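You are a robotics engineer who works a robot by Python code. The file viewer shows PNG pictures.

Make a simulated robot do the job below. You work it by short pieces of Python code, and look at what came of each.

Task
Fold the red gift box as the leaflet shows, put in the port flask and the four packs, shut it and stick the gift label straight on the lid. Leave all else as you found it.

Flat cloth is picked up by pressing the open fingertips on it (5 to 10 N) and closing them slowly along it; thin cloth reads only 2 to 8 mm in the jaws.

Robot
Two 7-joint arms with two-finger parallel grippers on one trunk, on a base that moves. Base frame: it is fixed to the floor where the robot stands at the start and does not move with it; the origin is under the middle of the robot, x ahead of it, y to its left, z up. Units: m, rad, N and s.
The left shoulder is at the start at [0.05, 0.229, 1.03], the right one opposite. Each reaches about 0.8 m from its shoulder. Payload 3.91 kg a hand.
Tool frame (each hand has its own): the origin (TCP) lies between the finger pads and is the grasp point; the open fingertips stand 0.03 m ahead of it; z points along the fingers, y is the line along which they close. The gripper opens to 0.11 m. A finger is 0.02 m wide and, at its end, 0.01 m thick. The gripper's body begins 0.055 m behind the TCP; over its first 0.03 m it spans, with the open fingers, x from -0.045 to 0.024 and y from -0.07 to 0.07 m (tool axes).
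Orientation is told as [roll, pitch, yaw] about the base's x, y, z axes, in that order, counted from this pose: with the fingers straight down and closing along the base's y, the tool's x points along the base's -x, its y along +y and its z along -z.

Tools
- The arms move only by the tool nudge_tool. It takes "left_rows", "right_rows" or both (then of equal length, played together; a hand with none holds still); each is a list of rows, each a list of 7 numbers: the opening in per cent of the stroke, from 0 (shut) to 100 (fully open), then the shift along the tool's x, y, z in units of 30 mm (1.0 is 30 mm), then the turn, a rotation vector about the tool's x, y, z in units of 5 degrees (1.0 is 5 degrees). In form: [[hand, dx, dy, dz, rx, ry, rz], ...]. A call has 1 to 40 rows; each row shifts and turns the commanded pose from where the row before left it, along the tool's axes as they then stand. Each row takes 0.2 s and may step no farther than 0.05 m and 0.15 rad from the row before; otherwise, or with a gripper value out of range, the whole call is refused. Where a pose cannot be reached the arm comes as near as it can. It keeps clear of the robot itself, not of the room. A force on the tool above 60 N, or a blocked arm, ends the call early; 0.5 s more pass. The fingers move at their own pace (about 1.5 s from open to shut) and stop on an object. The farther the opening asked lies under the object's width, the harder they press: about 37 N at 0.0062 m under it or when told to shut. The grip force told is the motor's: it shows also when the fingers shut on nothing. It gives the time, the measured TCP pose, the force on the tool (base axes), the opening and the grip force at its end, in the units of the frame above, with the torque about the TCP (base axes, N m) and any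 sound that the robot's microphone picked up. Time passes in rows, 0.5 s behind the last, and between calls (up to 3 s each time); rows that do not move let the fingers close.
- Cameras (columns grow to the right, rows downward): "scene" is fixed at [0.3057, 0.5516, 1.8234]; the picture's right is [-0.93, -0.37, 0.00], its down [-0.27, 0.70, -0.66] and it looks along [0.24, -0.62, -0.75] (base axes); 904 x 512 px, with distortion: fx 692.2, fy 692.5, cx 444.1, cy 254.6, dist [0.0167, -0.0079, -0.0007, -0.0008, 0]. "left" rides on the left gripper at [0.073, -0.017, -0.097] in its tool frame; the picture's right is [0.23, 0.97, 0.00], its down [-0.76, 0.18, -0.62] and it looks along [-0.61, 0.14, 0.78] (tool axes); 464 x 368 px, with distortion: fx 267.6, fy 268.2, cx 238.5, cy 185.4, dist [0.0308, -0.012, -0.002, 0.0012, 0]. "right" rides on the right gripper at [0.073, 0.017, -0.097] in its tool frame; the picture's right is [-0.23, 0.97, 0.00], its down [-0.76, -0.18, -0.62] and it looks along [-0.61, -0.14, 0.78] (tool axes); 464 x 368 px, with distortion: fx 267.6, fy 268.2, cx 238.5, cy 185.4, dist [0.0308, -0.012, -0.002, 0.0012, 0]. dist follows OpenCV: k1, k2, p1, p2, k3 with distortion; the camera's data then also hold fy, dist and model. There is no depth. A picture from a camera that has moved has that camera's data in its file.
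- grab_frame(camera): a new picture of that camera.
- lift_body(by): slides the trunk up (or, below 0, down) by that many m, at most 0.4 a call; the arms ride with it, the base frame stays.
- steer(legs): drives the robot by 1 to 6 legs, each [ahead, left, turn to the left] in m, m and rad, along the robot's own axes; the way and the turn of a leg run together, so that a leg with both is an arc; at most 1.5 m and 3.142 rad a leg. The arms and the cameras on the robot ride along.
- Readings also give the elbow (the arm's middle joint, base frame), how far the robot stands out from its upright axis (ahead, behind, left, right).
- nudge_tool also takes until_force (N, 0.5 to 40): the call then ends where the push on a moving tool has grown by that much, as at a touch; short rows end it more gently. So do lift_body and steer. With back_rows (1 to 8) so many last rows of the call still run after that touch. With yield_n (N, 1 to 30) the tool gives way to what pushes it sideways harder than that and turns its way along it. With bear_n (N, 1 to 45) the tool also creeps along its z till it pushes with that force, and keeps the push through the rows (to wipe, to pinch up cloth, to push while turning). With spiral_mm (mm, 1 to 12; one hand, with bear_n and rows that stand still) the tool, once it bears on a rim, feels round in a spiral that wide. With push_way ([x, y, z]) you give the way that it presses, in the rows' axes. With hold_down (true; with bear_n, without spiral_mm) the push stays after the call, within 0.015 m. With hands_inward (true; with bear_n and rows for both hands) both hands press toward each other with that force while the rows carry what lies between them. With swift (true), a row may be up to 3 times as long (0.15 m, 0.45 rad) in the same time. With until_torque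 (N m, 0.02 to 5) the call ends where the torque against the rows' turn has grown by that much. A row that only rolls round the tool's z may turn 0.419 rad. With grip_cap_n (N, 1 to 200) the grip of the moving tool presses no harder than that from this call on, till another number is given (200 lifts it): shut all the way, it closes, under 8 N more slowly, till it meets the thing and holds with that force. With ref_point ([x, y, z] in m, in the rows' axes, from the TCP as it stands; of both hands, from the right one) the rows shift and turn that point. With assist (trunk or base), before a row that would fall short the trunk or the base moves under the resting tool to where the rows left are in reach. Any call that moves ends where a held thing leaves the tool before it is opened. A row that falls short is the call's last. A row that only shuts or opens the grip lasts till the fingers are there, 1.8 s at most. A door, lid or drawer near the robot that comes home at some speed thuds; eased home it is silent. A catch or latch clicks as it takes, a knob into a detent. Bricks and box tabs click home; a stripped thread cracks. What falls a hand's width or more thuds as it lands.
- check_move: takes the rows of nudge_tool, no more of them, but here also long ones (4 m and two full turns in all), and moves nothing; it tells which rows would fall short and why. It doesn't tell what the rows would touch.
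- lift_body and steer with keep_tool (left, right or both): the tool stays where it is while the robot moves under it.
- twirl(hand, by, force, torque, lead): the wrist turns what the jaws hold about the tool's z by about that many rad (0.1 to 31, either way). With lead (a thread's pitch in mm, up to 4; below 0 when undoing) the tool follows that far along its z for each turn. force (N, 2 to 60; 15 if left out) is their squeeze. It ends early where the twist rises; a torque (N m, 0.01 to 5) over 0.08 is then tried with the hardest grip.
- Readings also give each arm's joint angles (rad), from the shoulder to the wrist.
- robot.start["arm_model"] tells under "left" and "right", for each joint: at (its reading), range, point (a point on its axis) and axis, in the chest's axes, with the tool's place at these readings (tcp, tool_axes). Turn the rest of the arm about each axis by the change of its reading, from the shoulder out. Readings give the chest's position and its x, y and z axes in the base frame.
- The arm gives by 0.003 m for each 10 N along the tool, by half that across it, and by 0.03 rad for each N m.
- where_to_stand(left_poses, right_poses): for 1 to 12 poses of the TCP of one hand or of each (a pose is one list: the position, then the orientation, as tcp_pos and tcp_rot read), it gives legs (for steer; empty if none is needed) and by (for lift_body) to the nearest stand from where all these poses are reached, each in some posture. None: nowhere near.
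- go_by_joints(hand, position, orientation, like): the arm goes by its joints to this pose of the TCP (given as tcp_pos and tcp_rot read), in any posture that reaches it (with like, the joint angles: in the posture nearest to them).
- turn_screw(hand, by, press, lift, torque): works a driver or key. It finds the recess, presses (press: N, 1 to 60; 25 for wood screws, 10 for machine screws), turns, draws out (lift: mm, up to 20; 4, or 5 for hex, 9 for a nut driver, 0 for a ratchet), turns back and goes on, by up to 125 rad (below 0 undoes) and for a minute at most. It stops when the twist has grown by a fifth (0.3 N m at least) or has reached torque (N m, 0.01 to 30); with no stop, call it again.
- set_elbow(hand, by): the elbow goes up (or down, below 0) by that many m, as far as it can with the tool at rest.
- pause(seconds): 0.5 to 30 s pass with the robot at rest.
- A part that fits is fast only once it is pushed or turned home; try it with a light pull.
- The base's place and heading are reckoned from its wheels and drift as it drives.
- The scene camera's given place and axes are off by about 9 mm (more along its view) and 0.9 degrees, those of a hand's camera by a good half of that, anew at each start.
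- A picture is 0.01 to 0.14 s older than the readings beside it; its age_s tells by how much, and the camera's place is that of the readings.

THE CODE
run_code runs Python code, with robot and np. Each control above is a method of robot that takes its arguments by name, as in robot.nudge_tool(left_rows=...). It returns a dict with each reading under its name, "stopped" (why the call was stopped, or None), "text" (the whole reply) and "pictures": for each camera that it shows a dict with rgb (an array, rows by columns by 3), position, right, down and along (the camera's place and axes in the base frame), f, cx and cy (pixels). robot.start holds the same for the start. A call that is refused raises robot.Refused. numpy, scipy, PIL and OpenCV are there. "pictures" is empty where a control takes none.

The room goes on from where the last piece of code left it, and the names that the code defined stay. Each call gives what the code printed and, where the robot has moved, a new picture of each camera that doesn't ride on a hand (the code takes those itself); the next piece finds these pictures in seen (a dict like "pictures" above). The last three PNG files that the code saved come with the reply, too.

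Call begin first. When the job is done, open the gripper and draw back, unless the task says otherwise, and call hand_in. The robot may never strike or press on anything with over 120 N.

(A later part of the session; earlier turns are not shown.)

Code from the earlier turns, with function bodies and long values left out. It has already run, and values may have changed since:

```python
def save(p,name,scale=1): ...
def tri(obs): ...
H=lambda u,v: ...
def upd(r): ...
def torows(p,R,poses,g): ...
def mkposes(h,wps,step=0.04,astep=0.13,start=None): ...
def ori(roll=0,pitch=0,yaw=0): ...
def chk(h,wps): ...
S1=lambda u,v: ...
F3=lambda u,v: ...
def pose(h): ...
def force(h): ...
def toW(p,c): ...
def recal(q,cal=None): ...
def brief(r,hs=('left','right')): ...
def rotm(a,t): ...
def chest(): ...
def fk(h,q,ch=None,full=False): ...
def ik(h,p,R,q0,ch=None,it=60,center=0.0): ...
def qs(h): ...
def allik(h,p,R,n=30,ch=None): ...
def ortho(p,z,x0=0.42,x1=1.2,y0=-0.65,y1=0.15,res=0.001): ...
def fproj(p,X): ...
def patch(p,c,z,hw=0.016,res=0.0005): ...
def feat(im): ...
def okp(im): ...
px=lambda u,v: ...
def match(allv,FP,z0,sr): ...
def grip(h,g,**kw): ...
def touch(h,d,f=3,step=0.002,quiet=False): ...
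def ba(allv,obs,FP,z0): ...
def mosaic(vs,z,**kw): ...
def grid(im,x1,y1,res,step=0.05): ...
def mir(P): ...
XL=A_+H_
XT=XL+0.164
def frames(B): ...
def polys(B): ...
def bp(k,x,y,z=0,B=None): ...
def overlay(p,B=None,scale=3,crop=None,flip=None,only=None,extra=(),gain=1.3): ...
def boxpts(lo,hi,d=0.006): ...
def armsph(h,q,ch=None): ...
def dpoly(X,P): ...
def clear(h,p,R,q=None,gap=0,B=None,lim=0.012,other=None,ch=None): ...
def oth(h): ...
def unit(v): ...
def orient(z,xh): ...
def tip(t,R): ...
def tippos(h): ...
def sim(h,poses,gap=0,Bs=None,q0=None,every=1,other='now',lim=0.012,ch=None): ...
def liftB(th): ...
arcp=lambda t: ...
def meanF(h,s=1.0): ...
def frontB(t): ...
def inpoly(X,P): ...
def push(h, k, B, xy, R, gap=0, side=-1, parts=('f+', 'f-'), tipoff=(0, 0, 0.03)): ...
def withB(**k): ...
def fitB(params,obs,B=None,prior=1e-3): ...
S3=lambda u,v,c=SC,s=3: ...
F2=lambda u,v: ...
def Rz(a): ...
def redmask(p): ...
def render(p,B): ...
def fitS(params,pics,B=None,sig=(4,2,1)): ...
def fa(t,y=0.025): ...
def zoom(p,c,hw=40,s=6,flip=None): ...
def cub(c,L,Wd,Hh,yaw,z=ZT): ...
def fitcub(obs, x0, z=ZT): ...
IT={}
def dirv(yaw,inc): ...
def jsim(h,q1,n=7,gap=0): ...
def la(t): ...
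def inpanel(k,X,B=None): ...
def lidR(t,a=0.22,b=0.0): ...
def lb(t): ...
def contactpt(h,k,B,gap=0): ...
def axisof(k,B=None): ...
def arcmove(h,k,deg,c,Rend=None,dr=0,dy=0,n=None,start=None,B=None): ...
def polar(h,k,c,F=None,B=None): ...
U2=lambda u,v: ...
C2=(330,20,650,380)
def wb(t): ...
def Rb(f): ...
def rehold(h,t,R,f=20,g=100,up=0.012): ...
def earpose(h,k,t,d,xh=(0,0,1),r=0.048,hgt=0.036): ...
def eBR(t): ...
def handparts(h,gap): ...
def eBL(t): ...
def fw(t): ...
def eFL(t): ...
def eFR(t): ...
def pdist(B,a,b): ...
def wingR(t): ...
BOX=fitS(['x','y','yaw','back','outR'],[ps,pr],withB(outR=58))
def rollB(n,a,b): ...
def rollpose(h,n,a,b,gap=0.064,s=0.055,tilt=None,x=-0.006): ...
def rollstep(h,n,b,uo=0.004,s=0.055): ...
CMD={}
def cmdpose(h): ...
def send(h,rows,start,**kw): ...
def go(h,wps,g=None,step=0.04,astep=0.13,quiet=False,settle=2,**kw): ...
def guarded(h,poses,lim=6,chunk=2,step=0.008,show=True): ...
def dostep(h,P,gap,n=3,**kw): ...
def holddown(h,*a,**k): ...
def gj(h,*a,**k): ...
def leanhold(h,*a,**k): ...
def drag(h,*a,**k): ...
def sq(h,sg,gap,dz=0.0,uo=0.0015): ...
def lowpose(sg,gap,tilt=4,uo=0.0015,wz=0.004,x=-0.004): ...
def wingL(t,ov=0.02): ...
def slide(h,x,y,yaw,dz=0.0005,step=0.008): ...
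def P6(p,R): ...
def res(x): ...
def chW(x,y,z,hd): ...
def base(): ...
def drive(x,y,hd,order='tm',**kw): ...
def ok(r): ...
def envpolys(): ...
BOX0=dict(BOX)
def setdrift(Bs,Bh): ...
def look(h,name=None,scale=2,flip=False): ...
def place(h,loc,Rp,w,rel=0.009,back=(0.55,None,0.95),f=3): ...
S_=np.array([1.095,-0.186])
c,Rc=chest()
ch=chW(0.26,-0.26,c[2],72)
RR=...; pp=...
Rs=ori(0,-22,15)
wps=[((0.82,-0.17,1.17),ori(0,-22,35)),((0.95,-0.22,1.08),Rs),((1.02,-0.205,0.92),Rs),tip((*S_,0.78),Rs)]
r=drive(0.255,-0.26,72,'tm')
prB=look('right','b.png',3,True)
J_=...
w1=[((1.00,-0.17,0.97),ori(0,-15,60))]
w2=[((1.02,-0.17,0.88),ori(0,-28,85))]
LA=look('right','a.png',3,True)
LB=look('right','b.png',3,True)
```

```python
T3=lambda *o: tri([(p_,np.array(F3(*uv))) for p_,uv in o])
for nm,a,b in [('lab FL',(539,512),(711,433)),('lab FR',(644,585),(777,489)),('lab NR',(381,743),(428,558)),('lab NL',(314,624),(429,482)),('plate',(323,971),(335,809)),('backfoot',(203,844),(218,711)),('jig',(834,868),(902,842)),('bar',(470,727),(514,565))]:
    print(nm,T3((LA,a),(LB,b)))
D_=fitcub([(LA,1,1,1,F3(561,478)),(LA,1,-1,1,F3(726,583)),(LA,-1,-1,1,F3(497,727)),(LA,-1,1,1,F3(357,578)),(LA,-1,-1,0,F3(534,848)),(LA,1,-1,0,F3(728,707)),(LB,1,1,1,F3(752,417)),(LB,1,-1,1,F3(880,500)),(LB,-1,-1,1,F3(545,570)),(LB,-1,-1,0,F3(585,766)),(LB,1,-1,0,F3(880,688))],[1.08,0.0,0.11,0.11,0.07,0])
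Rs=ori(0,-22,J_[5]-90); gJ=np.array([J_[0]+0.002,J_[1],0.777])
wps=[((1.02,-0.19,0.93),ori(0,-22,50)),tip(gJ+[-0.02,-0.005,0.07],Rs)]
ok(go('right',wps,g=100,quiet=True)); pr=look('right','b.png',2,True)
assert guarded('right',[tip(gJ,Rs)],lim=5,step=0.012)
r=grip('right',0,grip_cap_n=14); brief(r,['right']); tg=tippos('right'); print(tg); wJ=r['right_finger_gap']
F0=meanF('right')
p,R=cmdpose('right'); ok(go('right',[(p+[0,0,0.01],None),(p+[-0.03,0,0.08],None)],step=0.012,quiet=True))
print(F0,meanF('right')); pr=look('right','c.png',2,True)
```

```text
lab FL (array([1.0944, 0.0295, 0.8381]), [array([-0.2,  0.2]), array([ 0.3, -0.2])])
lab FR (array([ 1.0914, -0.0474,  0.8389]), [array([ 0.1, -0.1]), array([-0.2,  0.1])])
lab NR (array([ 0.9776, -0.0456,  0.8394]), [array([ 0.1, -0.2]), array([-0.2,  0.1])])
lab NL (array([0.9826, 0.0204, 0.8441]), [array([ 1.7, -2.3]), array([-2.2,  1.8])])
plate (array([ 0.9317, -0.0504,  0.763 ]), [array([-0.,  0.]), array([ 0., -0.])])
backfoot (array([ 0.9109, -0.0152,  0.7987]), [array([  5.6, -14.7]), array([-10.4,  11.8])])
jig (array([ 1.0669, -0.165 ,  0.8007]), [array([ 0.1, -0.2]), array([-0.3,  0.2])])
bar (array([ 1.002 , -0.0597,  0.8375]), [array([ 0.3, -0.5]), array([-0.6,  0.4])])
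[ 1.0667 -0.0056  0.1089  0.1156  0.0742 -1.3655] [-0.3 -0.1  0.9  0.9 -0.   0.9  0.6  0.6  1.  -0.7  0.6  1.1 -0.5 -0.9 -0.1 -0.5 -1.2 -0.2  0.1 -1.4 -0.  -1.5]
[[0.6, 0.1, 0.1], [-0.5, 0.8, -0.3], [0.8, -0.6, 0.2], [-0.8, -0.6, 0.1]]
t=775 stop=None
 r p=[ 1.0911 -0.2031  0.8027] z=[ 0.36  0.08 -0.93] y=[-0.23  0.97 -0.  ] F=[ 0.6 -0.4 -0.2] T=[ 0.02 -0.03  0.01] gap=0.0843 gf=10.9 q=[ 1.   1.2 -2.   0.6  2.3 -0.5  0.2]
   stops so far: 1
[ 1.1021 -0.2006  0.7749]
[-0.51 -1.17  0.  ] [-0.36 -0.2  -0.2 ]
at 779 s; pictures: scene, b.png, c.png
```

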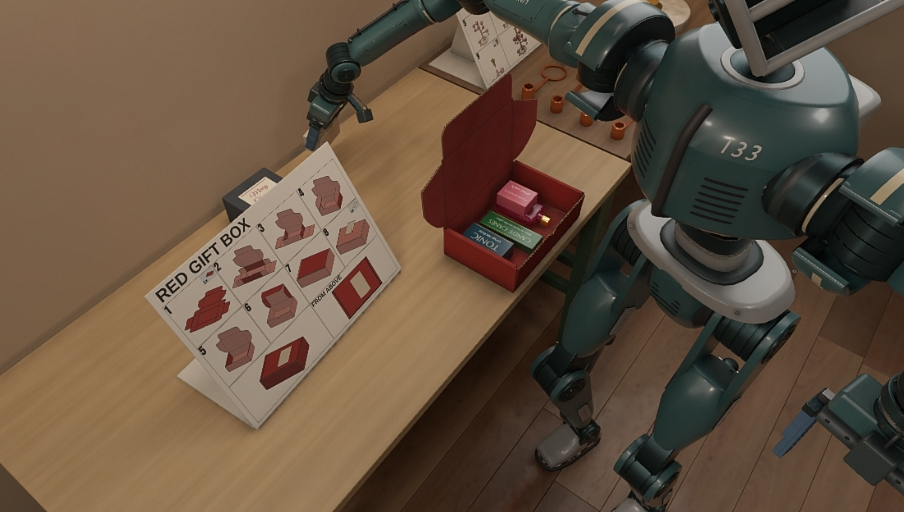

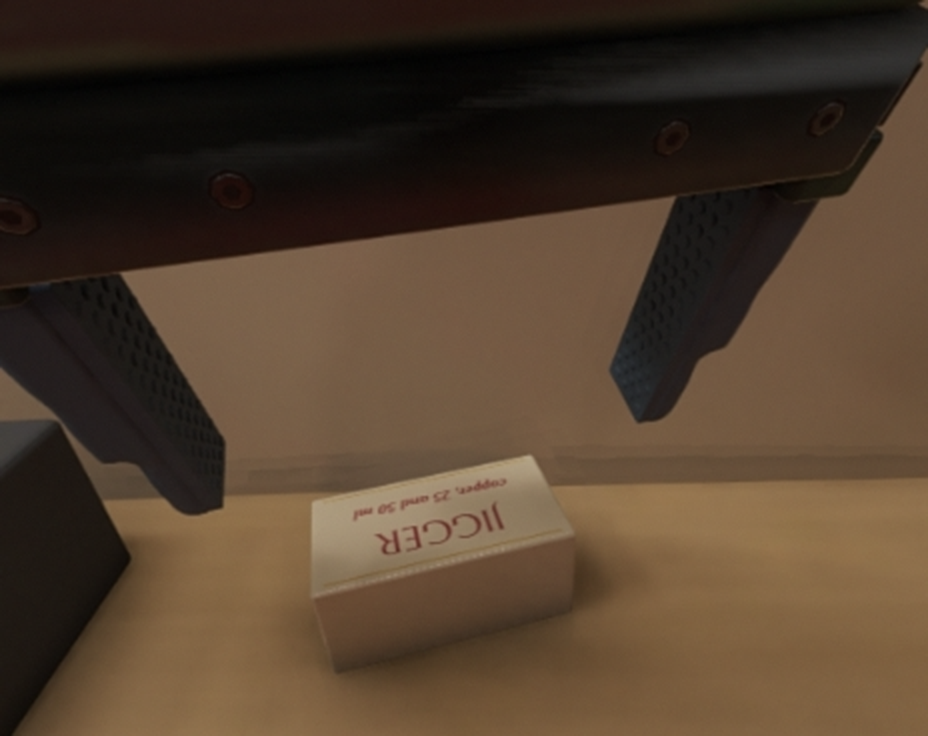

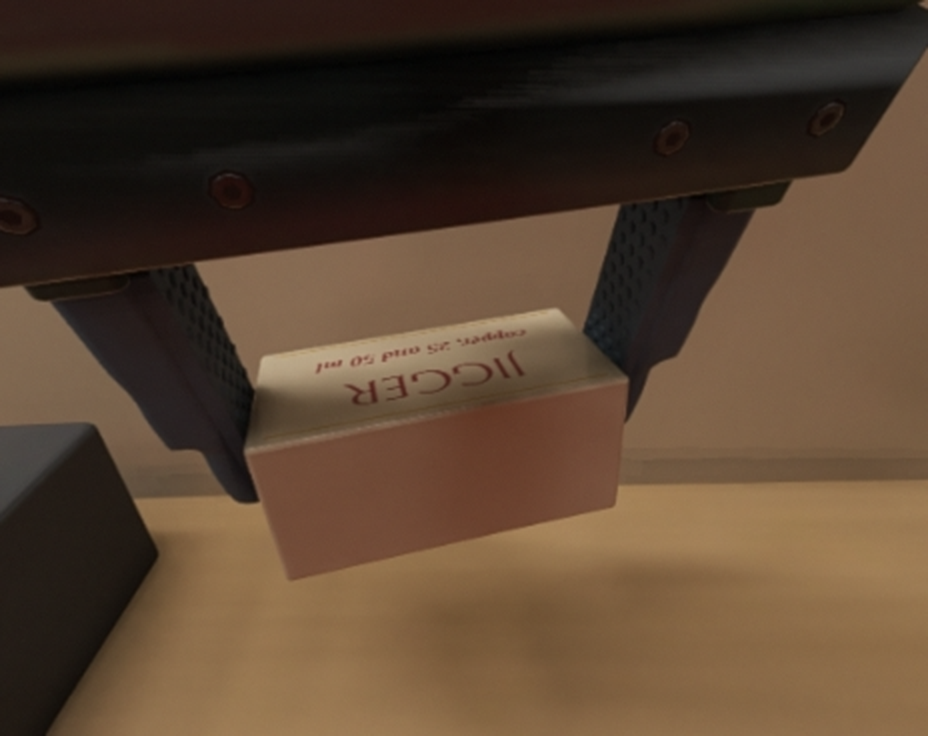

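```python
LAB=np.array([[1.0944,0.0295,0.8385],[1.0914,-0.0474,0.8385],[0.9776,-0.0456,0.839],[0.980,0.031,0.839]]); IT['disp']=D_; IT.pop('sugar')
wps=[((1.0,-0.21,0.98),Rs),((0.95,-0.22,1.10),ori(0,-22,25)),((0.84,-0.17,1.19),ori(0,-22,45))]
q=sim('right',mkposes('right',wps),gap=0.085,lim=0.05,every=3)
ok(go('right',wps,step=0.03))
r=drive(-0.01,-0.28,71.3,'m'); assert not r['stopped']
r=drive(-0.01,-0.28,40,'t')
print(pose('right')[0])
Rj=ori(0,-22,90+BOX['yaw'])
wps=[((0.52,-0.40,1.13),ori(0,-22,45)),((0.53,-0.30,1.08),Rj)]
q=sim('right',mkposes('right',wps),gap=0.085,lim=0.05,every=3)
```

```text
0 [ 1.041 -0.206  0.915]  j3 0.64 {}
3 [ 0.988 -0.212  1.01 ]  j2 0.64 {}
6 [ 0.95 -0.22  1.1 ]  j2 0.50 {}
9 [ 0.867 -0.182  1.168]  j4 0.45 {}
10 [ 0.84 -0.17  1.19]  j4 0.40 {}
t=783 stop=None
 r p=[ 0.8397 -0.1676  1.1906] z=[ 0.27  0.27 -0.93] y=[-0.71  0.71  0.  ] F=[-0.5  0.1 -0.8] T=[ 0.01 -0.02  0.01] gap=0.0841 gf=11.2 q=[ 1.6  2.  -1.1  2.1  1.6 -1.7  0.6]
   stops so far: 1
[-0.013 -0.273 70.978] None []
[-0.014 -0.275 39.981] None []
[ 0.5326 -0.4985  1.19  ]
0 [ 0.53  -0.479  1.178]  j4 0.37 {}
3 [ 0.523 -0.42   1.142]  j4 0.31 {}
6 [ 0.523 -0.367  1.113]  j4 0.35 {}
9 [ 0.528 -0.317  1.088]  j4 0.46 {}
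10 [ 0.53 -0.3   1.08]  j4 0.51 {}
at 788 s; pictures: scene
```

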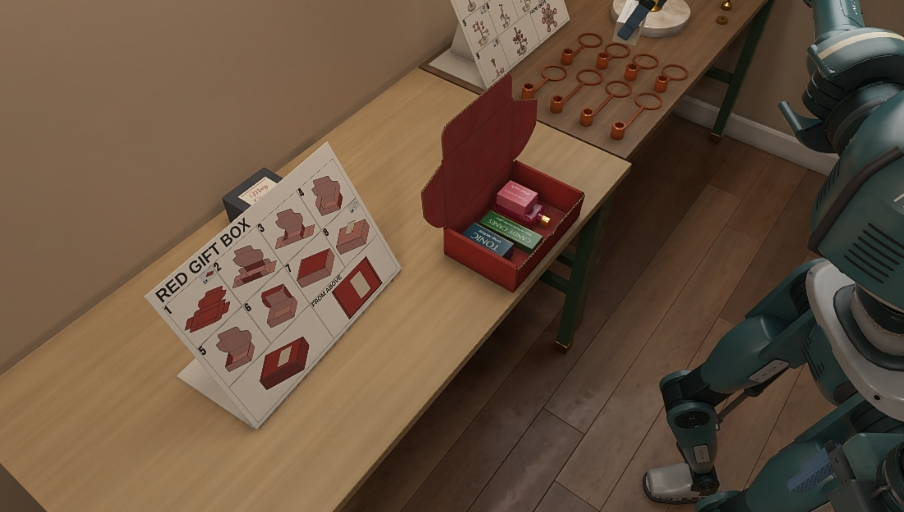

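```python
ok(go('right',wps,step=0.03,quiet=True))
CMD.clear(); upd(robot.lift_body(by=-0.11))
ok(go('right',[((0.575,-0.36,0.96),ori(0,-10,70))],step=0.03))
p2=look('right'); save(overlay(p2,BOX,scale=2),'c.png')
```

```text
t=794 stop=None
 r p=[ 0.5739 -0.3583  0.9553] z=[ 0.05  0.17 -0.98] y=[-0.94  0.34  0.01] F=[-0.   0.1 -0.5] T=[ 0.01 -0.02  0.03] gap=0.0841 gf=11.2 q=[ 1.4  1.5 -1.4  1.9  1.6 -1.4 -0.2]
   stops so far: 1
at 794 s; pictures: scene, c.png
```

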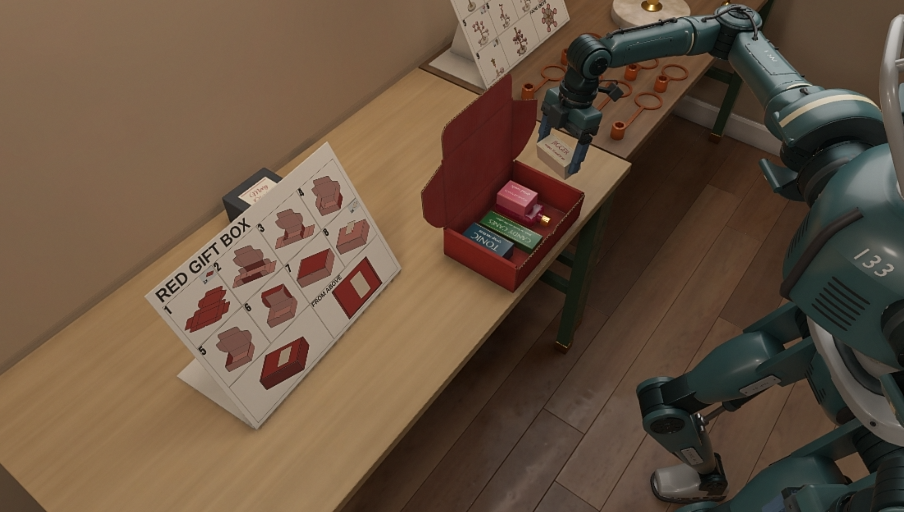

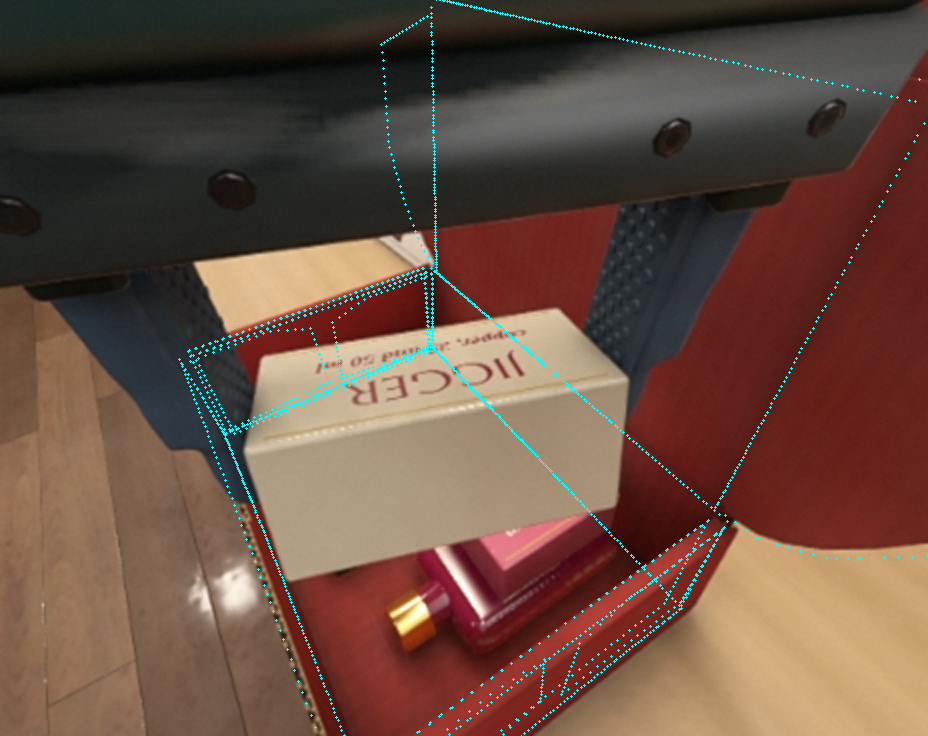

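```python
B1=fitB(['x','y'],[(p2,'back',(0.1585,-0.127),F2(738,521)),(p2,'base',(0.0855,-0.1285),F2(698,603)),(p2,'back',(0.1585,0.126),F2(432,262))])
BOX.update(B1); setdrift(BOX0,BOX)
Rj=ori(0,-22,90+BOX['yaw']); tp=bp('base',0.005,0.0106,0.035)
q=sim('right',mkposes('right',[tip(tp+[-0.008,0,0.08],Rj),tip(tp,Rj)],step=0.04),gap=0.094,lim=0.02)
pr=place('right',(0.005,0.0106,0.035),Rj,wJ,f=2.5,back=(0.56,-0.33,0.97))
```

```text
{'x': 0.6103, 'y': -0.2652} res [-0.3  1.   2.9 -0.8 -2.2 -1.7]
0 [ 0.585 -0.328  0.938]  j6 0.67 {}
1 [ 0.596 -0.297  0.921]  j6 0.76 {}
2 [ 0.607 -0.266  0.904]  j6 0.84 {}
3 [ 0.61  -0.266  0.877]  j4 0.90 {}
4 [ 0.613 -0.266  0.85 ]  j4 0.94 {}
5 [ 0.615 -0.266  0.824]  j4 0.99 {}
[[0.2, 0.1, -0.5], [0.1, 1.1, -0.1], [-0.4, -0.2, -1.2]]
t=799 stop=stopped in row 4 (right hand): the force on the tool changed by as much as was asked; the commanded pose now lies on the row's line, as far along as the tool got
 r p=[ 0.6143 -0.2636  0.8264] z=[ 0.    0.38 -0.93] y=[-1.    0.01  0.  ] F=[-0.7  0.4  1. ] T=[ 0.01 -0.03 -0.04] gap=0.0841 gf=11.3 q=[ 1.3  1.2 -1.6  1.5  1.7 -1.  -0.7]
   stops so far: 1 | stopped in row 4 (right hand): the force on the tool changed by as much as was asked; the commanded pose now lies on the row's line, as far along as the tool got
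[0.0038 0.013  0.0376]
t=800 stop=None
 r p=[ 0.6143 -0.2636  0.8264] z=[ 0.    0.38 -0.93] y=[-1.    0.01  0.  ] F=[-0.1 -0.3  0.6] T=[ 0.02 -0.03 -0.04] gap=0.093 gf=0.1 q=[ 1.3  1.2 -1.6  1.5  1.7 -1.  -0.7]
   stops so far: 1
[[-0.1, -0.3, 0.3], [-0.6, -1.2, 0.8], [-0.7, 0.1, -0.1], [-0.1, -0.2, -0.3]]
at 804 s; pictures: scene, c.png
```

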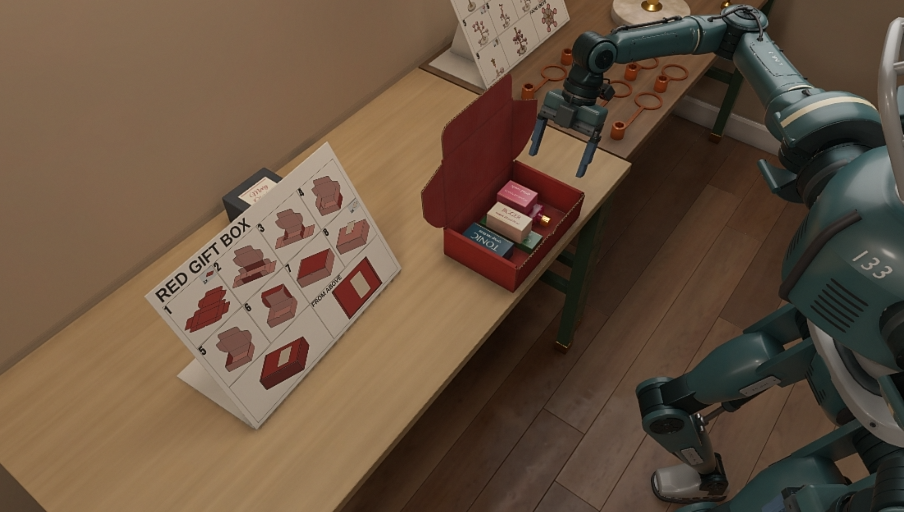

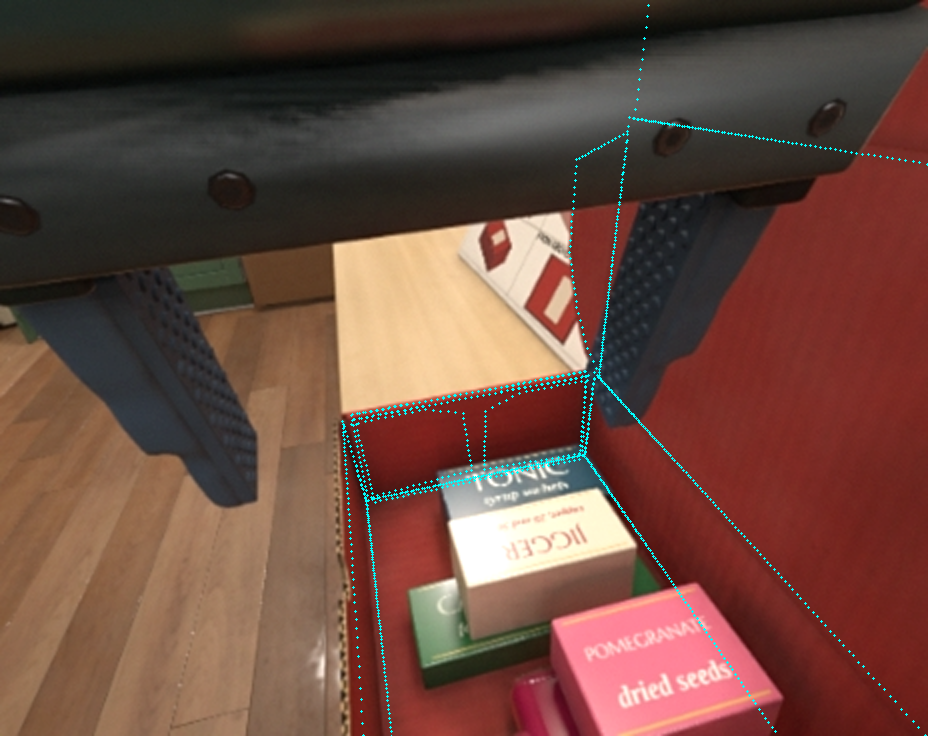

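```python
ok(go('right',[((0.50,-0.36,1.02),ori(0,-25,60))],g=100,quiet=True))
r=drive(0.10,-0.265,0,'tm'); assert not r['stopped']
brief(upd(robot.pause(seconds=0.5))); print(chest()[0])
wl=[((0.46,-0.05,1.02),ori(0,-35,-35))]; wr=[((0.46,-0.48,1.02),ori(0,-35,35))]
sim('left',mkposes('left',wl),gap=0.11,every=3); sim('right',mkposes('right',wr),gap=0.11,every=3); chk('left',wl); chk('right',wr)
```

```text
[-0.015 -0.275 -0.699] None []
[ 0.101 -0.262 -0.584] None []
t=810 stop=None
 l p=[0.4215 0.1166 1.0686] z=[ 0.17 -0.   -0.99] y=[ 0.02  1.   -0.  ] F=[ 0.7  0.1 -0.2] T=[ 0.01  0.   -0.01] gap=0.1096 gf=0.1 q=[ 1.9  1.6 -1.3  2.2  1.8 -1.9  0.6]
 r p=[ 0.4325 -0.6616  1.0198] z=[ 0.4   0.14 -0.91] y=[-0.33  0.94  0.  ] F=[ 0.1 -0.6 -0.1] T=[-0.03  0.    0.01] gap=0.1102 gf=0.0 q=[ 1.6  1.8 -1.3  2.3  1.7 -1.3  0.1]
   stops so far: 1
[ 0.1018 -0.264   1.121 ]
0 [0.428 0.089 1.06 ]  j4 0.23 {}
3 [0.447 0.006 1.036]  j4 0.07 {}
5 [ 0.46 -0.05  1.02] ERR 0.006 j4 0.03 {}
0 [ 0.438 -0.625  1.02 ]  j4 0.18 {}
3 [ 0.454 -0.516  1.02 ]  j4 0.04 {}
4 [ 0.46 -0.48  1.02] ERR 0.001 j4 0.03 {}
6 every row is in reach
5 every row is in reach
at 810 s; pictures: scene
```

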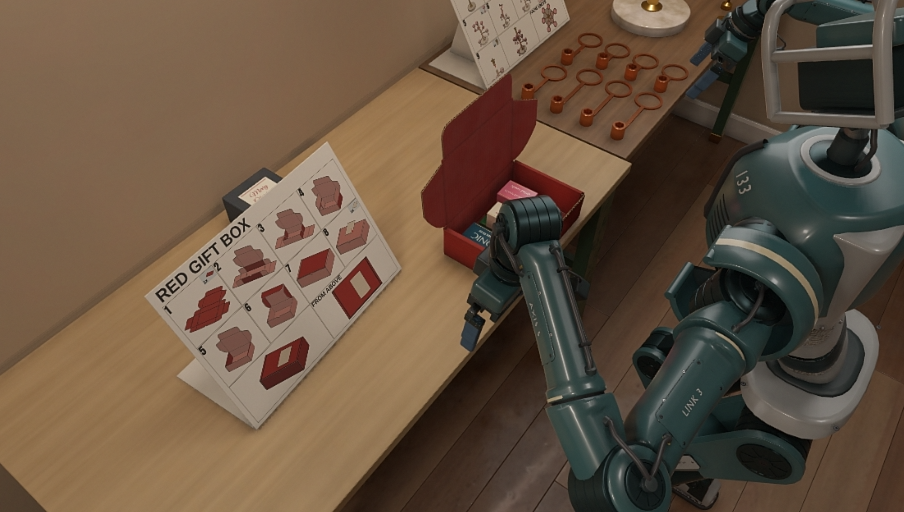

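```python
wl=[((0.54,0.0,1.08),ori(0,-42,-55))]; wr=[((0.54,-0.53,1.08),ori(0,-42,55))]
sim('left',mkposes('left',wl),gap=0.11,every=4); sim('right',mkposes('right',wr),gap=0.11,every=4)
ok(go('left',wl)); ok(go('right',wr))
pl=look('left'); pr=look('right'); ps=look('scene')
save(overlay(pl,BOX,scale=3),'a.png'); save(overlay(pr,BOX,scale=3),'b.png'); save(overlay(ps,BOX,scale=3,crop=C2),'c.png')
```

```text
0 [0.435 0.104 1.07 ]  j6 0.24 {}
4 [0.487 0.052 1.075]  j4 0.35 {}
8 [ 0.54 -0.    1.08]  j4 0.49 {}
0 [ 0.45 -0.64  1.03]  j4 0.27 {}
4 [ 0.522 -0.552  1.07 ]  j4 0.44 {}
5 [ 0.54 -0.53  1.08]  j4 0.51 {}
t=813 stop=None
 l p=[ 0.5396 -0.0014  1.0789] z=[ 0.38 -0.55 -0.74] y=[0.82 0.57 0.  ] F=[ 0.5 -0.2 -0.6] T=[-0.02  0.   -0.01] gap=0.1096 gf=0.1 q=[ 1.7  1.4 -1.4  2.   1.9 -1.1 -0.3]
   stops so far: 1
t=815 stop=None
 r p=[ 0.5409 -0.5324  1.0796] z=[ 0.38  0.55 -0.74] y=[-0.82  0.57  0.  ] F=[ 0.3 -0.3  0.3] T=[ 0.03  0.02 -0.01] gap=0.1102 gf=0.1 q=[ 1.5  1.4 -1.2  2.   1.9 -1.2 -0.3]
   stops so far: 1
at 815 s; pictures: scene, a.png, b.png, c.png
```

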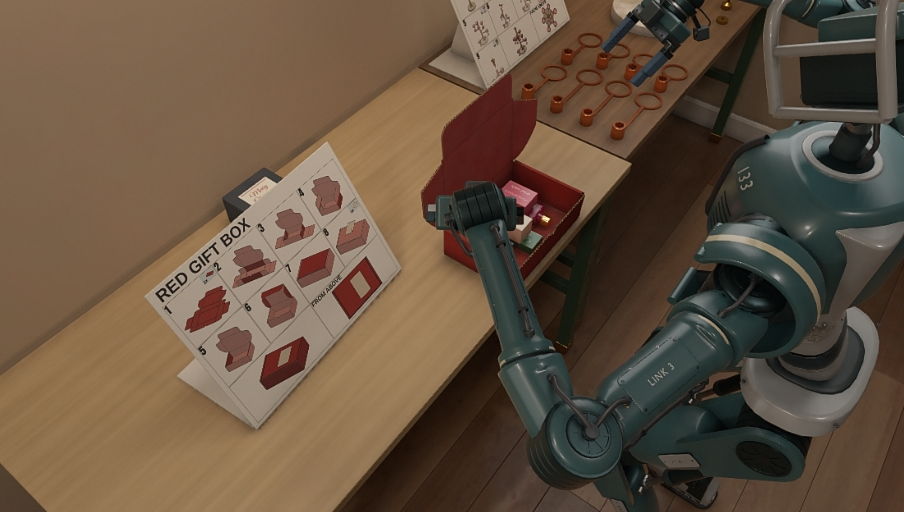

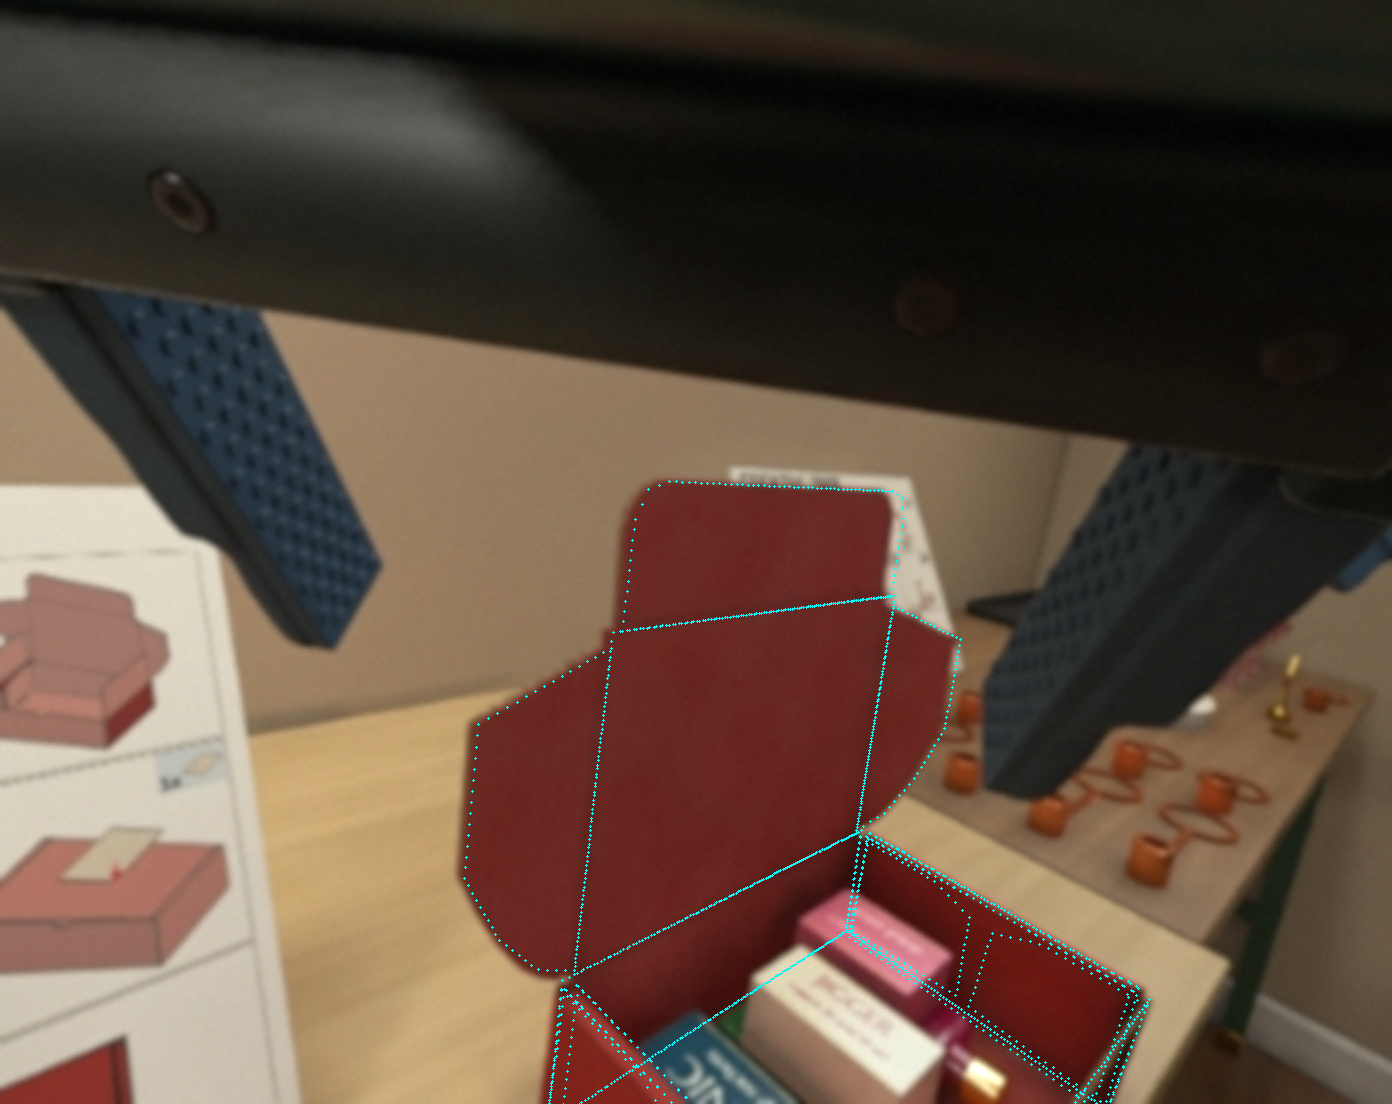

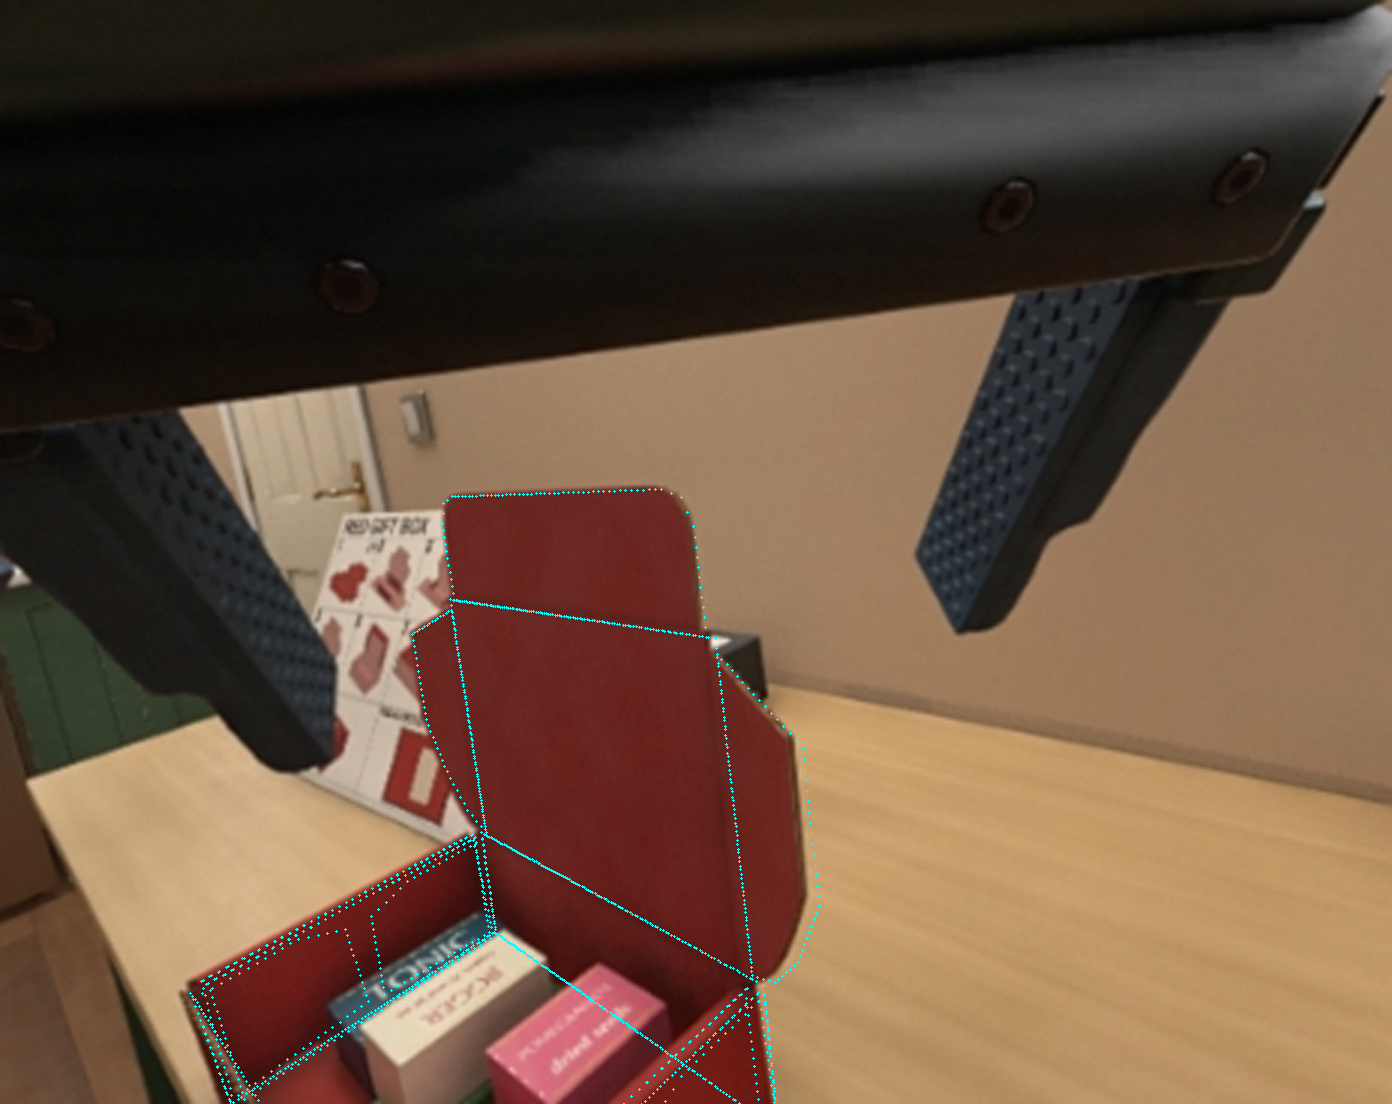

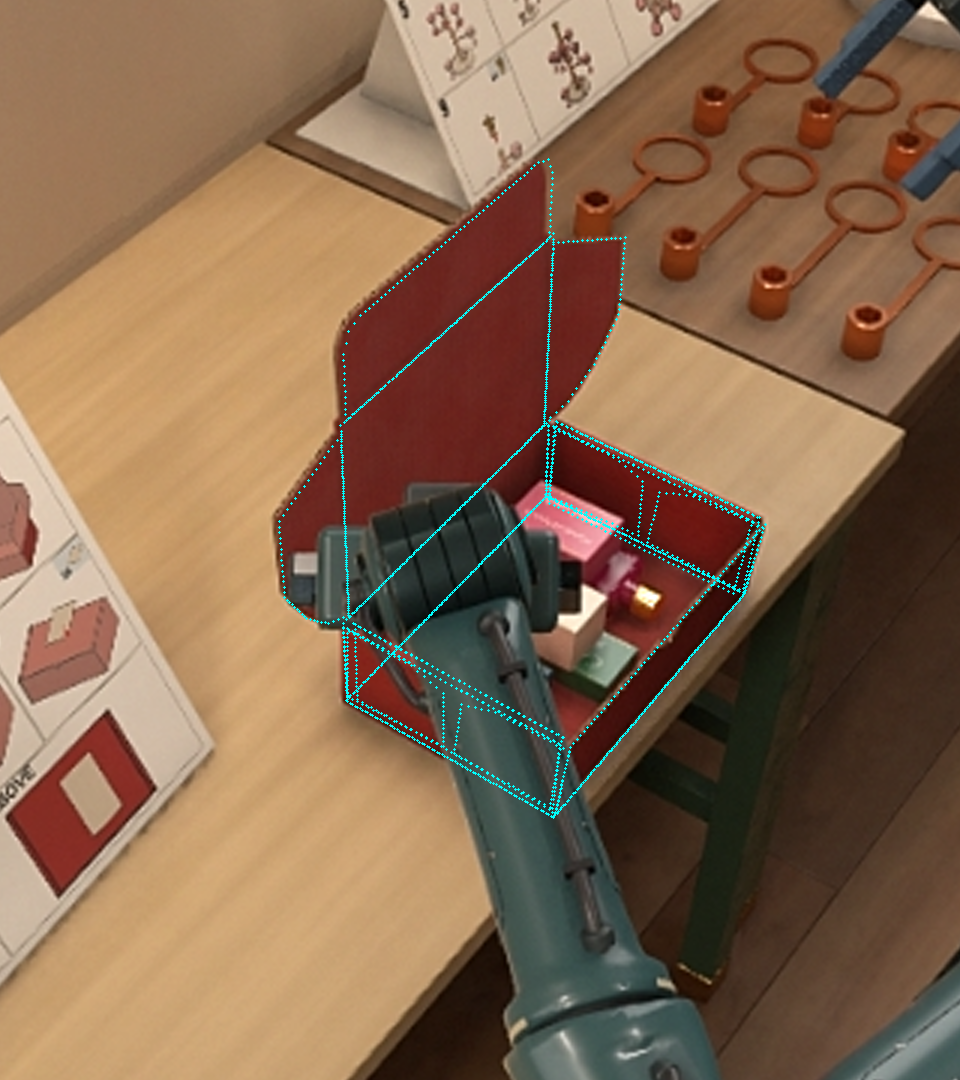

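```python
obs=[(pl,'lid',(0.3225,0.1185),F3(604,631)),(pl,'lid',(0.3225,-0.1185),F3(887,597)),(pl,'dL',(0.2925,0.182),F3(469,722)),(pl,'dL',(0.2285,0.182),F3(458,877)),(pl,'dR',(0.2925,-0.182),F3(957,639)),(pl,'front',(-0.1575,-0.126),F3(1147,1000)),(pl,'back',(0.1585,0.126),F3(562,979)),
 (pr,'lid',(0.3225,-0.1185),F3(709,638)),(pr,'lid',(0.3225,0.1185),F3(448,600)),(pr,'dR',(0.2925,-0.182),F3(793,738)),(pr,'dR',(0.2285,-0.182),F3(804,893)),(pr,'dL',(0.2925,0.182),F3(410,632)),(pr,'front',(-0.1575,0.126),F3(180,992)),(pr,'back',(0.1585,-0.126),F3(759,985))]
B1=fitB(['x','y','yaw','lid','dL','dR','front'],obs)
BOX.update(B1); setdrift(BOX0,BOX)
def onpanel(k,B,xy,d2,cs):
    Rp,tp=frames(B)[k]; z=Rp@np.array([d2[0],d2[1],0.]); x=cs*(Rp@np.array([-d2[1],d2[0],0.]))
    return (tp+Rp@np.array([*xy,0.])-0.03*z,np.c_[x,np.cross(z,x),z])
def tuckR(t,s=0.018): return onpanel('tuck',withB(tuck=t),(XT+s,-0.025),(-1,0),1)
P0=tuckR(0); up=(P0[0]+[0,0,0.075],P0[1])
c,Rc=chest()
for dz in (0.06,0.12):
    ch=(c+[0,0,dz],Rc); print('dz',dz)
    q=sim('right',mkposes('right',[((0.62,-0.40,1.16+dz/2),ori(0,-20,80)),up,P0],start=(pose('right')[0]+[0,0,dz],pose('right')[1])),gap=0.03,every=4,ch=ch,other=None)
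    ts=range(0,81,10); q=sim('right',[tuckR(t) for t in ts],gap=0.002,Bs=[withB(tuck=t) for t in ts],q0=q,every=2,ch=ch,other=None); print(q)
```

```text
{'x': 0.6088, 'y': -0.2626, 'yaw': -0.3, 'lid': -0.8, 'dL': -1.2, 'dR': 22.0, 'front': 86.6} res [-0.2 -0.5 -0.2  0.8  0.4 -1.1  0.7 -1.5 -0.2 -0.1 -0.8  0.1  1.4 -2.9 -1.7  0.8 -0.2  0.5 -0.1 -2.1 -0.9 -3.4 -0.5 -0.3 -1.2 -0.4  0.2  0.5]
dz 0.06
0 [ 0.557 -0.506  1.15 ]  j4 0.59 {}
4 [ 0.62 -0.4   1.19]  j6 0.35 {}
8 [ 0.711 -0.288  1.121] ERR 0.014 j4 0.05 {}
9 [ 0.711 -0.288  1.084] ERR 0.005 j4 0.03 {}
10 [ 0.711 -0.288  1.046]  j4 0.10 {}
0 [ 0.711 -0.288  1.046]  j4 0.10 {'f+:tuck': 1, 'f-:tuck': 1}
2 [ 0.695 -0.288  1.045]  j6 0.51 {'f+:tuck': 1, 'f-:tuck': 1}
4 [ 0.68  -0.288  1.037]  j6 0.66 {'f+:tuck': 1, 'f-:tuck': 1}
6 [ 0.668 -0.288  1.025]  j6 0.65 {'f+:tuck': 1, 'f-:tuck': 1}
8 [ 0.661 -0.288  1.01 ]  j6 0.54 {'f+:tuck': 1, 'f-:tuck': 1}
[ 1.4301  0.3127 -1.8483  1.8034  0.0101 -1.4679  0.2607]
dz 0.12
0 [ 0.557 -0.506  1.204]  j4 0.59 {}
4 [ 0.62 -0.4   1.22]  j6 0.40 {}
8 [ 0.693 -0.311  1.141]  j6 0.33 {}
9 [ 0.711 -0.288  1.121] ERR 0.002 j4 0.10 {}
11 [ 0.711 -0.288  1.046]  j2 0.17 {}
0 [ 0.711 -0.288  1.046]  j2 0.17 {'f+:tuck': 1, 'f-:tuck': 1}
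2 [ 0.695 -0.288  1.045]  j2 0.56 {'f+:tuck': 1, 'f-:tuck': 1}
4 [ 0.68  -0.288  1.037]  j2 0.68 {'f+:tuck': 1, 'f-:tuck': 1}
6 [ 0.668 -0.288  1.025]  j6 0.69 {'f+:tuck': 1, 'f-:tuck': 1}
8 [ 0.661 -0.288  1.01 ]  j6 0.58 {'f+:tuck': 1, 'f-:tuck': 1}
[ 1.2757  0.2933 -1.8577  1.698  -0.1379 -1.4245  0.294 ]
at 815 s; pictures: none, as the robot has not moved
```

```python
def tuckR(t,s=0.02,g=40,back=0.0):
    d=np.array([-np.cos(np.radians(g)),np.sin(np.radians(g))])
    return onpanel('tuck',withB(tuck=t),np.array([XT+s,-0.06])-back*d,d,1)
def dust(n,B,a=0.10,d=0.027,g=45,back=0.0):
    sg=1 if n=='L' else -1; gg=np.radians(g); v=np.array([-np.sin(gg),-sg*np.cos(gg)])
    return onpanel('d'+n,B,np.array([XL+a,sg*(0.1185+d)])-back*v,v,-sg)
q=sim('right',mkposes('right',[tuckR(0,back=0.085),tuckR(0)]),gap=0.03,every=3)
ts=range(0,81,10); q=sim('right',[tuckR(t) for t in ts],gap=0.002,Bs=[withB(tuck=t) for t in ts],q0=q,every=2); print(q)
for h,n in (('right','R'),('left','L')):
    print(h); B0=withB(tuck=43); k='d'+n
    q=sim(h,mkposes(h,[dust(n,B0,back=0.08),dust(n,B0)]),gap=0.03,every=3,Bs=[B0]*40,other=None)
    Bs=[{**B0,k:t} for t in np.linspace(BOX[k],96,7)]+[{**B0,'dL':96,'dR':96,'lid':b,'back':89} for b in range(10,61,10)]
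    q=sim(h,[dust(n,B) for B in Bs],gap=0.002,Bs=Bs,q0=q,other=None,lim=0.02); print(q)
```

```text
0 [ 0.57  -0.51   1.084]  j4 0.65 {}
3 [ 0.657 -0.442  1.097]  j6 0.56 {}
6 [ 0.713 -0.379  1.085]  j6 0.39 {}
8 [ 0.71  -0.342  1.041]  j6 0.49 {}
0 [ 0.71  -0.342  1.041]  j6 0.49 {'f+:tuck': 1, 'f-:tuck': 1}
2 [ 0.696 -0.342  1.04 ]  j6 0.80 {'f+:tuck': 1, 'f-:tuck': 1}
4 [ 0.682 -0.342  1.033]  j4 0.89 {'f+:tuck': 1, 'f-:tuck': 1}
6 [ 0.672 -0.342  1.022]  j4 0.68 {'f+:tuck': 1, 'f-:tuck': 1}
8 [ 0.666 -0.342  1.009]  j4 0.61 {'f+:tuck': 1, 'f-:tuck': 1}
[ 0.9761  0.7829 -1.1045  1.9047  0.4972 -0.4301 -0.718 ]
right
0 [ 0.573 -0.519  1.063]  j4 0.63 {}
3 [ 0.669 -0.479  1.015]  j6 0.80 {}
5 [ 0.686 -0.426  0.957]  j6 0.92 {}
0 [ 0.686 -0.426  0.957]  j6 0.91 {'f+:lid': 20, 'f+:dR': 1, 'f-:lid': 20, 'f-:dR': 1}
1 [ 0.677 -0.421  0.958]  j4 0.97 {'f+:lid': 20, 'f+:dR': 1, 'f-:lid': 20, 'f-:dR': 1}
2 [ 0.669 -0.415  0.958]  j4 0.82 {'f+:lid': 20, 'f+:dR': 1, 'f-:lid': 20, 'f-:dR': 1}
3 [ 0.663 -0.406  0.959]  j4 0.71 {'f+:lid': 20, 'f+:dR': 1, 'f-:lid': 20, 'f-:dR': 1}
4 [ 0.659 -0.397  0.959]  j4 0.65 {'f+:lid': 20, 'f+:dR': 1, 'f-:lid': 20, 'f-:dR': 1}
5 [ 0.657 -0.387  0.959]  j4 0.65 {'f+:lid': 20, 'f+:dR': 1, 'f-:lid': 20, 'f-:dR': 1}
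6 [ 0.657 -0.376  0.959]  j6 0.51 {'f+:lid': 19, 'f+:dR': 1, 'f-:lid': 20, 'f-:dR': 1, 'body:tuck': 20}
7 [ 0.628 -0.376  0.947]  j4 0.49 {'f+:lid': 19, 'f+:dR': 1, 'f-:lid': 20, 'f-:dR': 1, 'body:tuck': 20}
8 [ 0.609 -0.376  0.934]  j4 0.41 {'f+:lid': 19, 'f+:dR': 1, 'f-:lid': 20, 'f-:dR': 1, 'body:tuck': 20}
9 [ 0.593 -0.376  0.918]  j4 0.40 {'f+:lid': 19, 'f+:dR': 1, 'f-:lid': 20, 'f-:dR': 1, 'body:tuck': 20}
10 [ 0.58  -0.376  0.899]  j6 0.40 {'f+:lid': 19, 'f+:dR': 1, 'f-:lid': 20, 'f-:dR': 1, 'body:tuck': 20}
11 [ 0.571 -0.376  0.878]  j6 0.40 {'f+:lid': 19, 'f+:dR': 1, 'f-:lid': 20, 'f-:dR': 1, 'body:front': 16, 'body:tuck': 20, 'body:outR': 17, 'body:spR': 17, 'body:inR': 17}
12 [ 0.565 -0.376  0.856]  j6 0.41 {'f+:front': 1, 'f+:lid': 19, 'f+:eFR': 17, 'f+:outR': 17, 'f+:spR': 12, 'f+:inR': 12, 'f+:dR': 1, 'f-:front': 0, 'f-:lid': 20, 'f-:eFR': 4, 'f-:outR': 1, 'f-:spR': 0, 'f-:inR': 1, 'f-:dR': 1, 'body:front': 0, 'body:tuck': 20, 'body:eFR': 4, 'body:outR': 9, 'body:spR': 14, 'body:inR': 11, 'cam:table': 9}
[ 0.744   0.5338 -1.7127  1.7771 -1.1033 -1.6014  1.9984]
left
0 [ 0.574 -0.009  1.066]  j4 0.65 {}
3 [ 0.678 -0.032  1.025]  j6 0.57 {}
6 [ 0.707 -0.096  0.956]  j6 0.54 {}
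0 [ 0.707 -0.096  0.956]  j6 0.53 {'f+:lid': 20, 'f+:dL': 1, 'f-:lid': 20, 'f-:dL': 1}
1 [ 0.694 -0.098  0.957]  j6 0.81 {'f+:lid': 20, 'f+:dL': 1, 'f-:lid': 20, 'f-:dL': 1}
2 [ 0.681 -0.103  0.957]  j4 1.00 {'f+:lid': 20, 'f+:dL': 1, 'f-:lid': 20, 'f-:dL': 1}
3 [ 0.671 -0.112  0.958]  j4 0.79 {'f+:lid': 20, 'f+:dL': 1, 'f-:lid': 20, 'f-:dL': 1}
4 [ 0.663 -0.123  0.959]  j4 0.67 {'f+:lid': 20, 'f+:dL': 1, 'f-:lid': 20, 'f-:dL': 1}
5 [ 0.659 -0.136  0.959]  j4 0.62 {'f+:lid': 20, 'f+:dL': 1, 'f-:lid': 20, 'f-:dL': 1}
6 [ 0.658 -0.149  0.959]  j6 0.52 {'f+:lid': 20, 'f+:dL': 1, 'f-:lid': 19, 'f-:dL': 1, 'body:tuck': 20}
7 [ 0.629 -0.149  0.947]  j4 0.47 {'f+:lid': 20, 'f+:dL': 1, 'f-:lid': 19, 'f-:dL': 1, 'body:tuck': 20}
8 [ 0.61  -0.149  0.934]  j4 0.39 {'f+:lid': 20, 'f+:dL': 1, 'f-:lid': 19, 'f-:dL': 1, 'body:tuck': 20}
9 [ 0.595 -0.149  0.918]  j4 0.38 {'f+:lid': 20, 'f+:dL': 1, 'f-:lid': 19, 'f-:dL': 1, 'body:tuck': 20}
10 [ 0.582 -0.149  0.899]  j6 0.40 {'f+:lid': 20, 'f+:dL': 1, 'f-:lid': 19, 'f-:dL': 1, 'body:tuck': 20}
11 [ 0.572 -0.149  0.878]  j6 0.40 {'f+:lid': 20, 'f+:dL': 1, 'f-:lid': 19, 'f-:dL': 1, 'body:front': 16, 'body:tuck': 20, 'body:outL': 16, 'body:spL': 17, 'body:inL': 17}
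12 [ 0.567 -0.149  0.856]  j6 0.40 {'f+:front': 0, 'f+:lid': 20, 'f+:eFL': 4, 'f+:outL': 2, 'f+:spL': 0, 'f+:inL': 1, 'f+:dL': 1, 'f-:front': 1, 'f-:lid': 19, 'f-:eFL': 18, 'f-:outL': 19, 'f-:spL': 13, 'f-:inL': 13, 'f-:dL': 1, 'body:front': 0, 'body:tuck': 20, 'body:eFL': 4, 'body:outL': 9, 'body:spL': 14, 'body:inL': 11, 'cam:table': 8}
[ 0.7364  0.5644 -1.7078  1.7948 -1.1079 -1.6087  2.0035]
at 815 s; pictures: none, as the robot has not moved
```

```python
ok(go('right',[tuckR(0,back=0.085)],g=32,quiet=True))
assert guarded('right',[tuckR(0)],lim=3,step=0.015)
pr=look('right'); pl=look('left')
save(overlay(pr,BOX,scale=2),'b.png'); save(overlay(pl,BOX,scale=2),'a.png')
```

```text
[[-2.0, 0.2, 0.2], [-0.9, -1.2, -1.1], [0.3, 0.2, -0.3]]
at 820 s; pictures: scene, b.png, a.png
```

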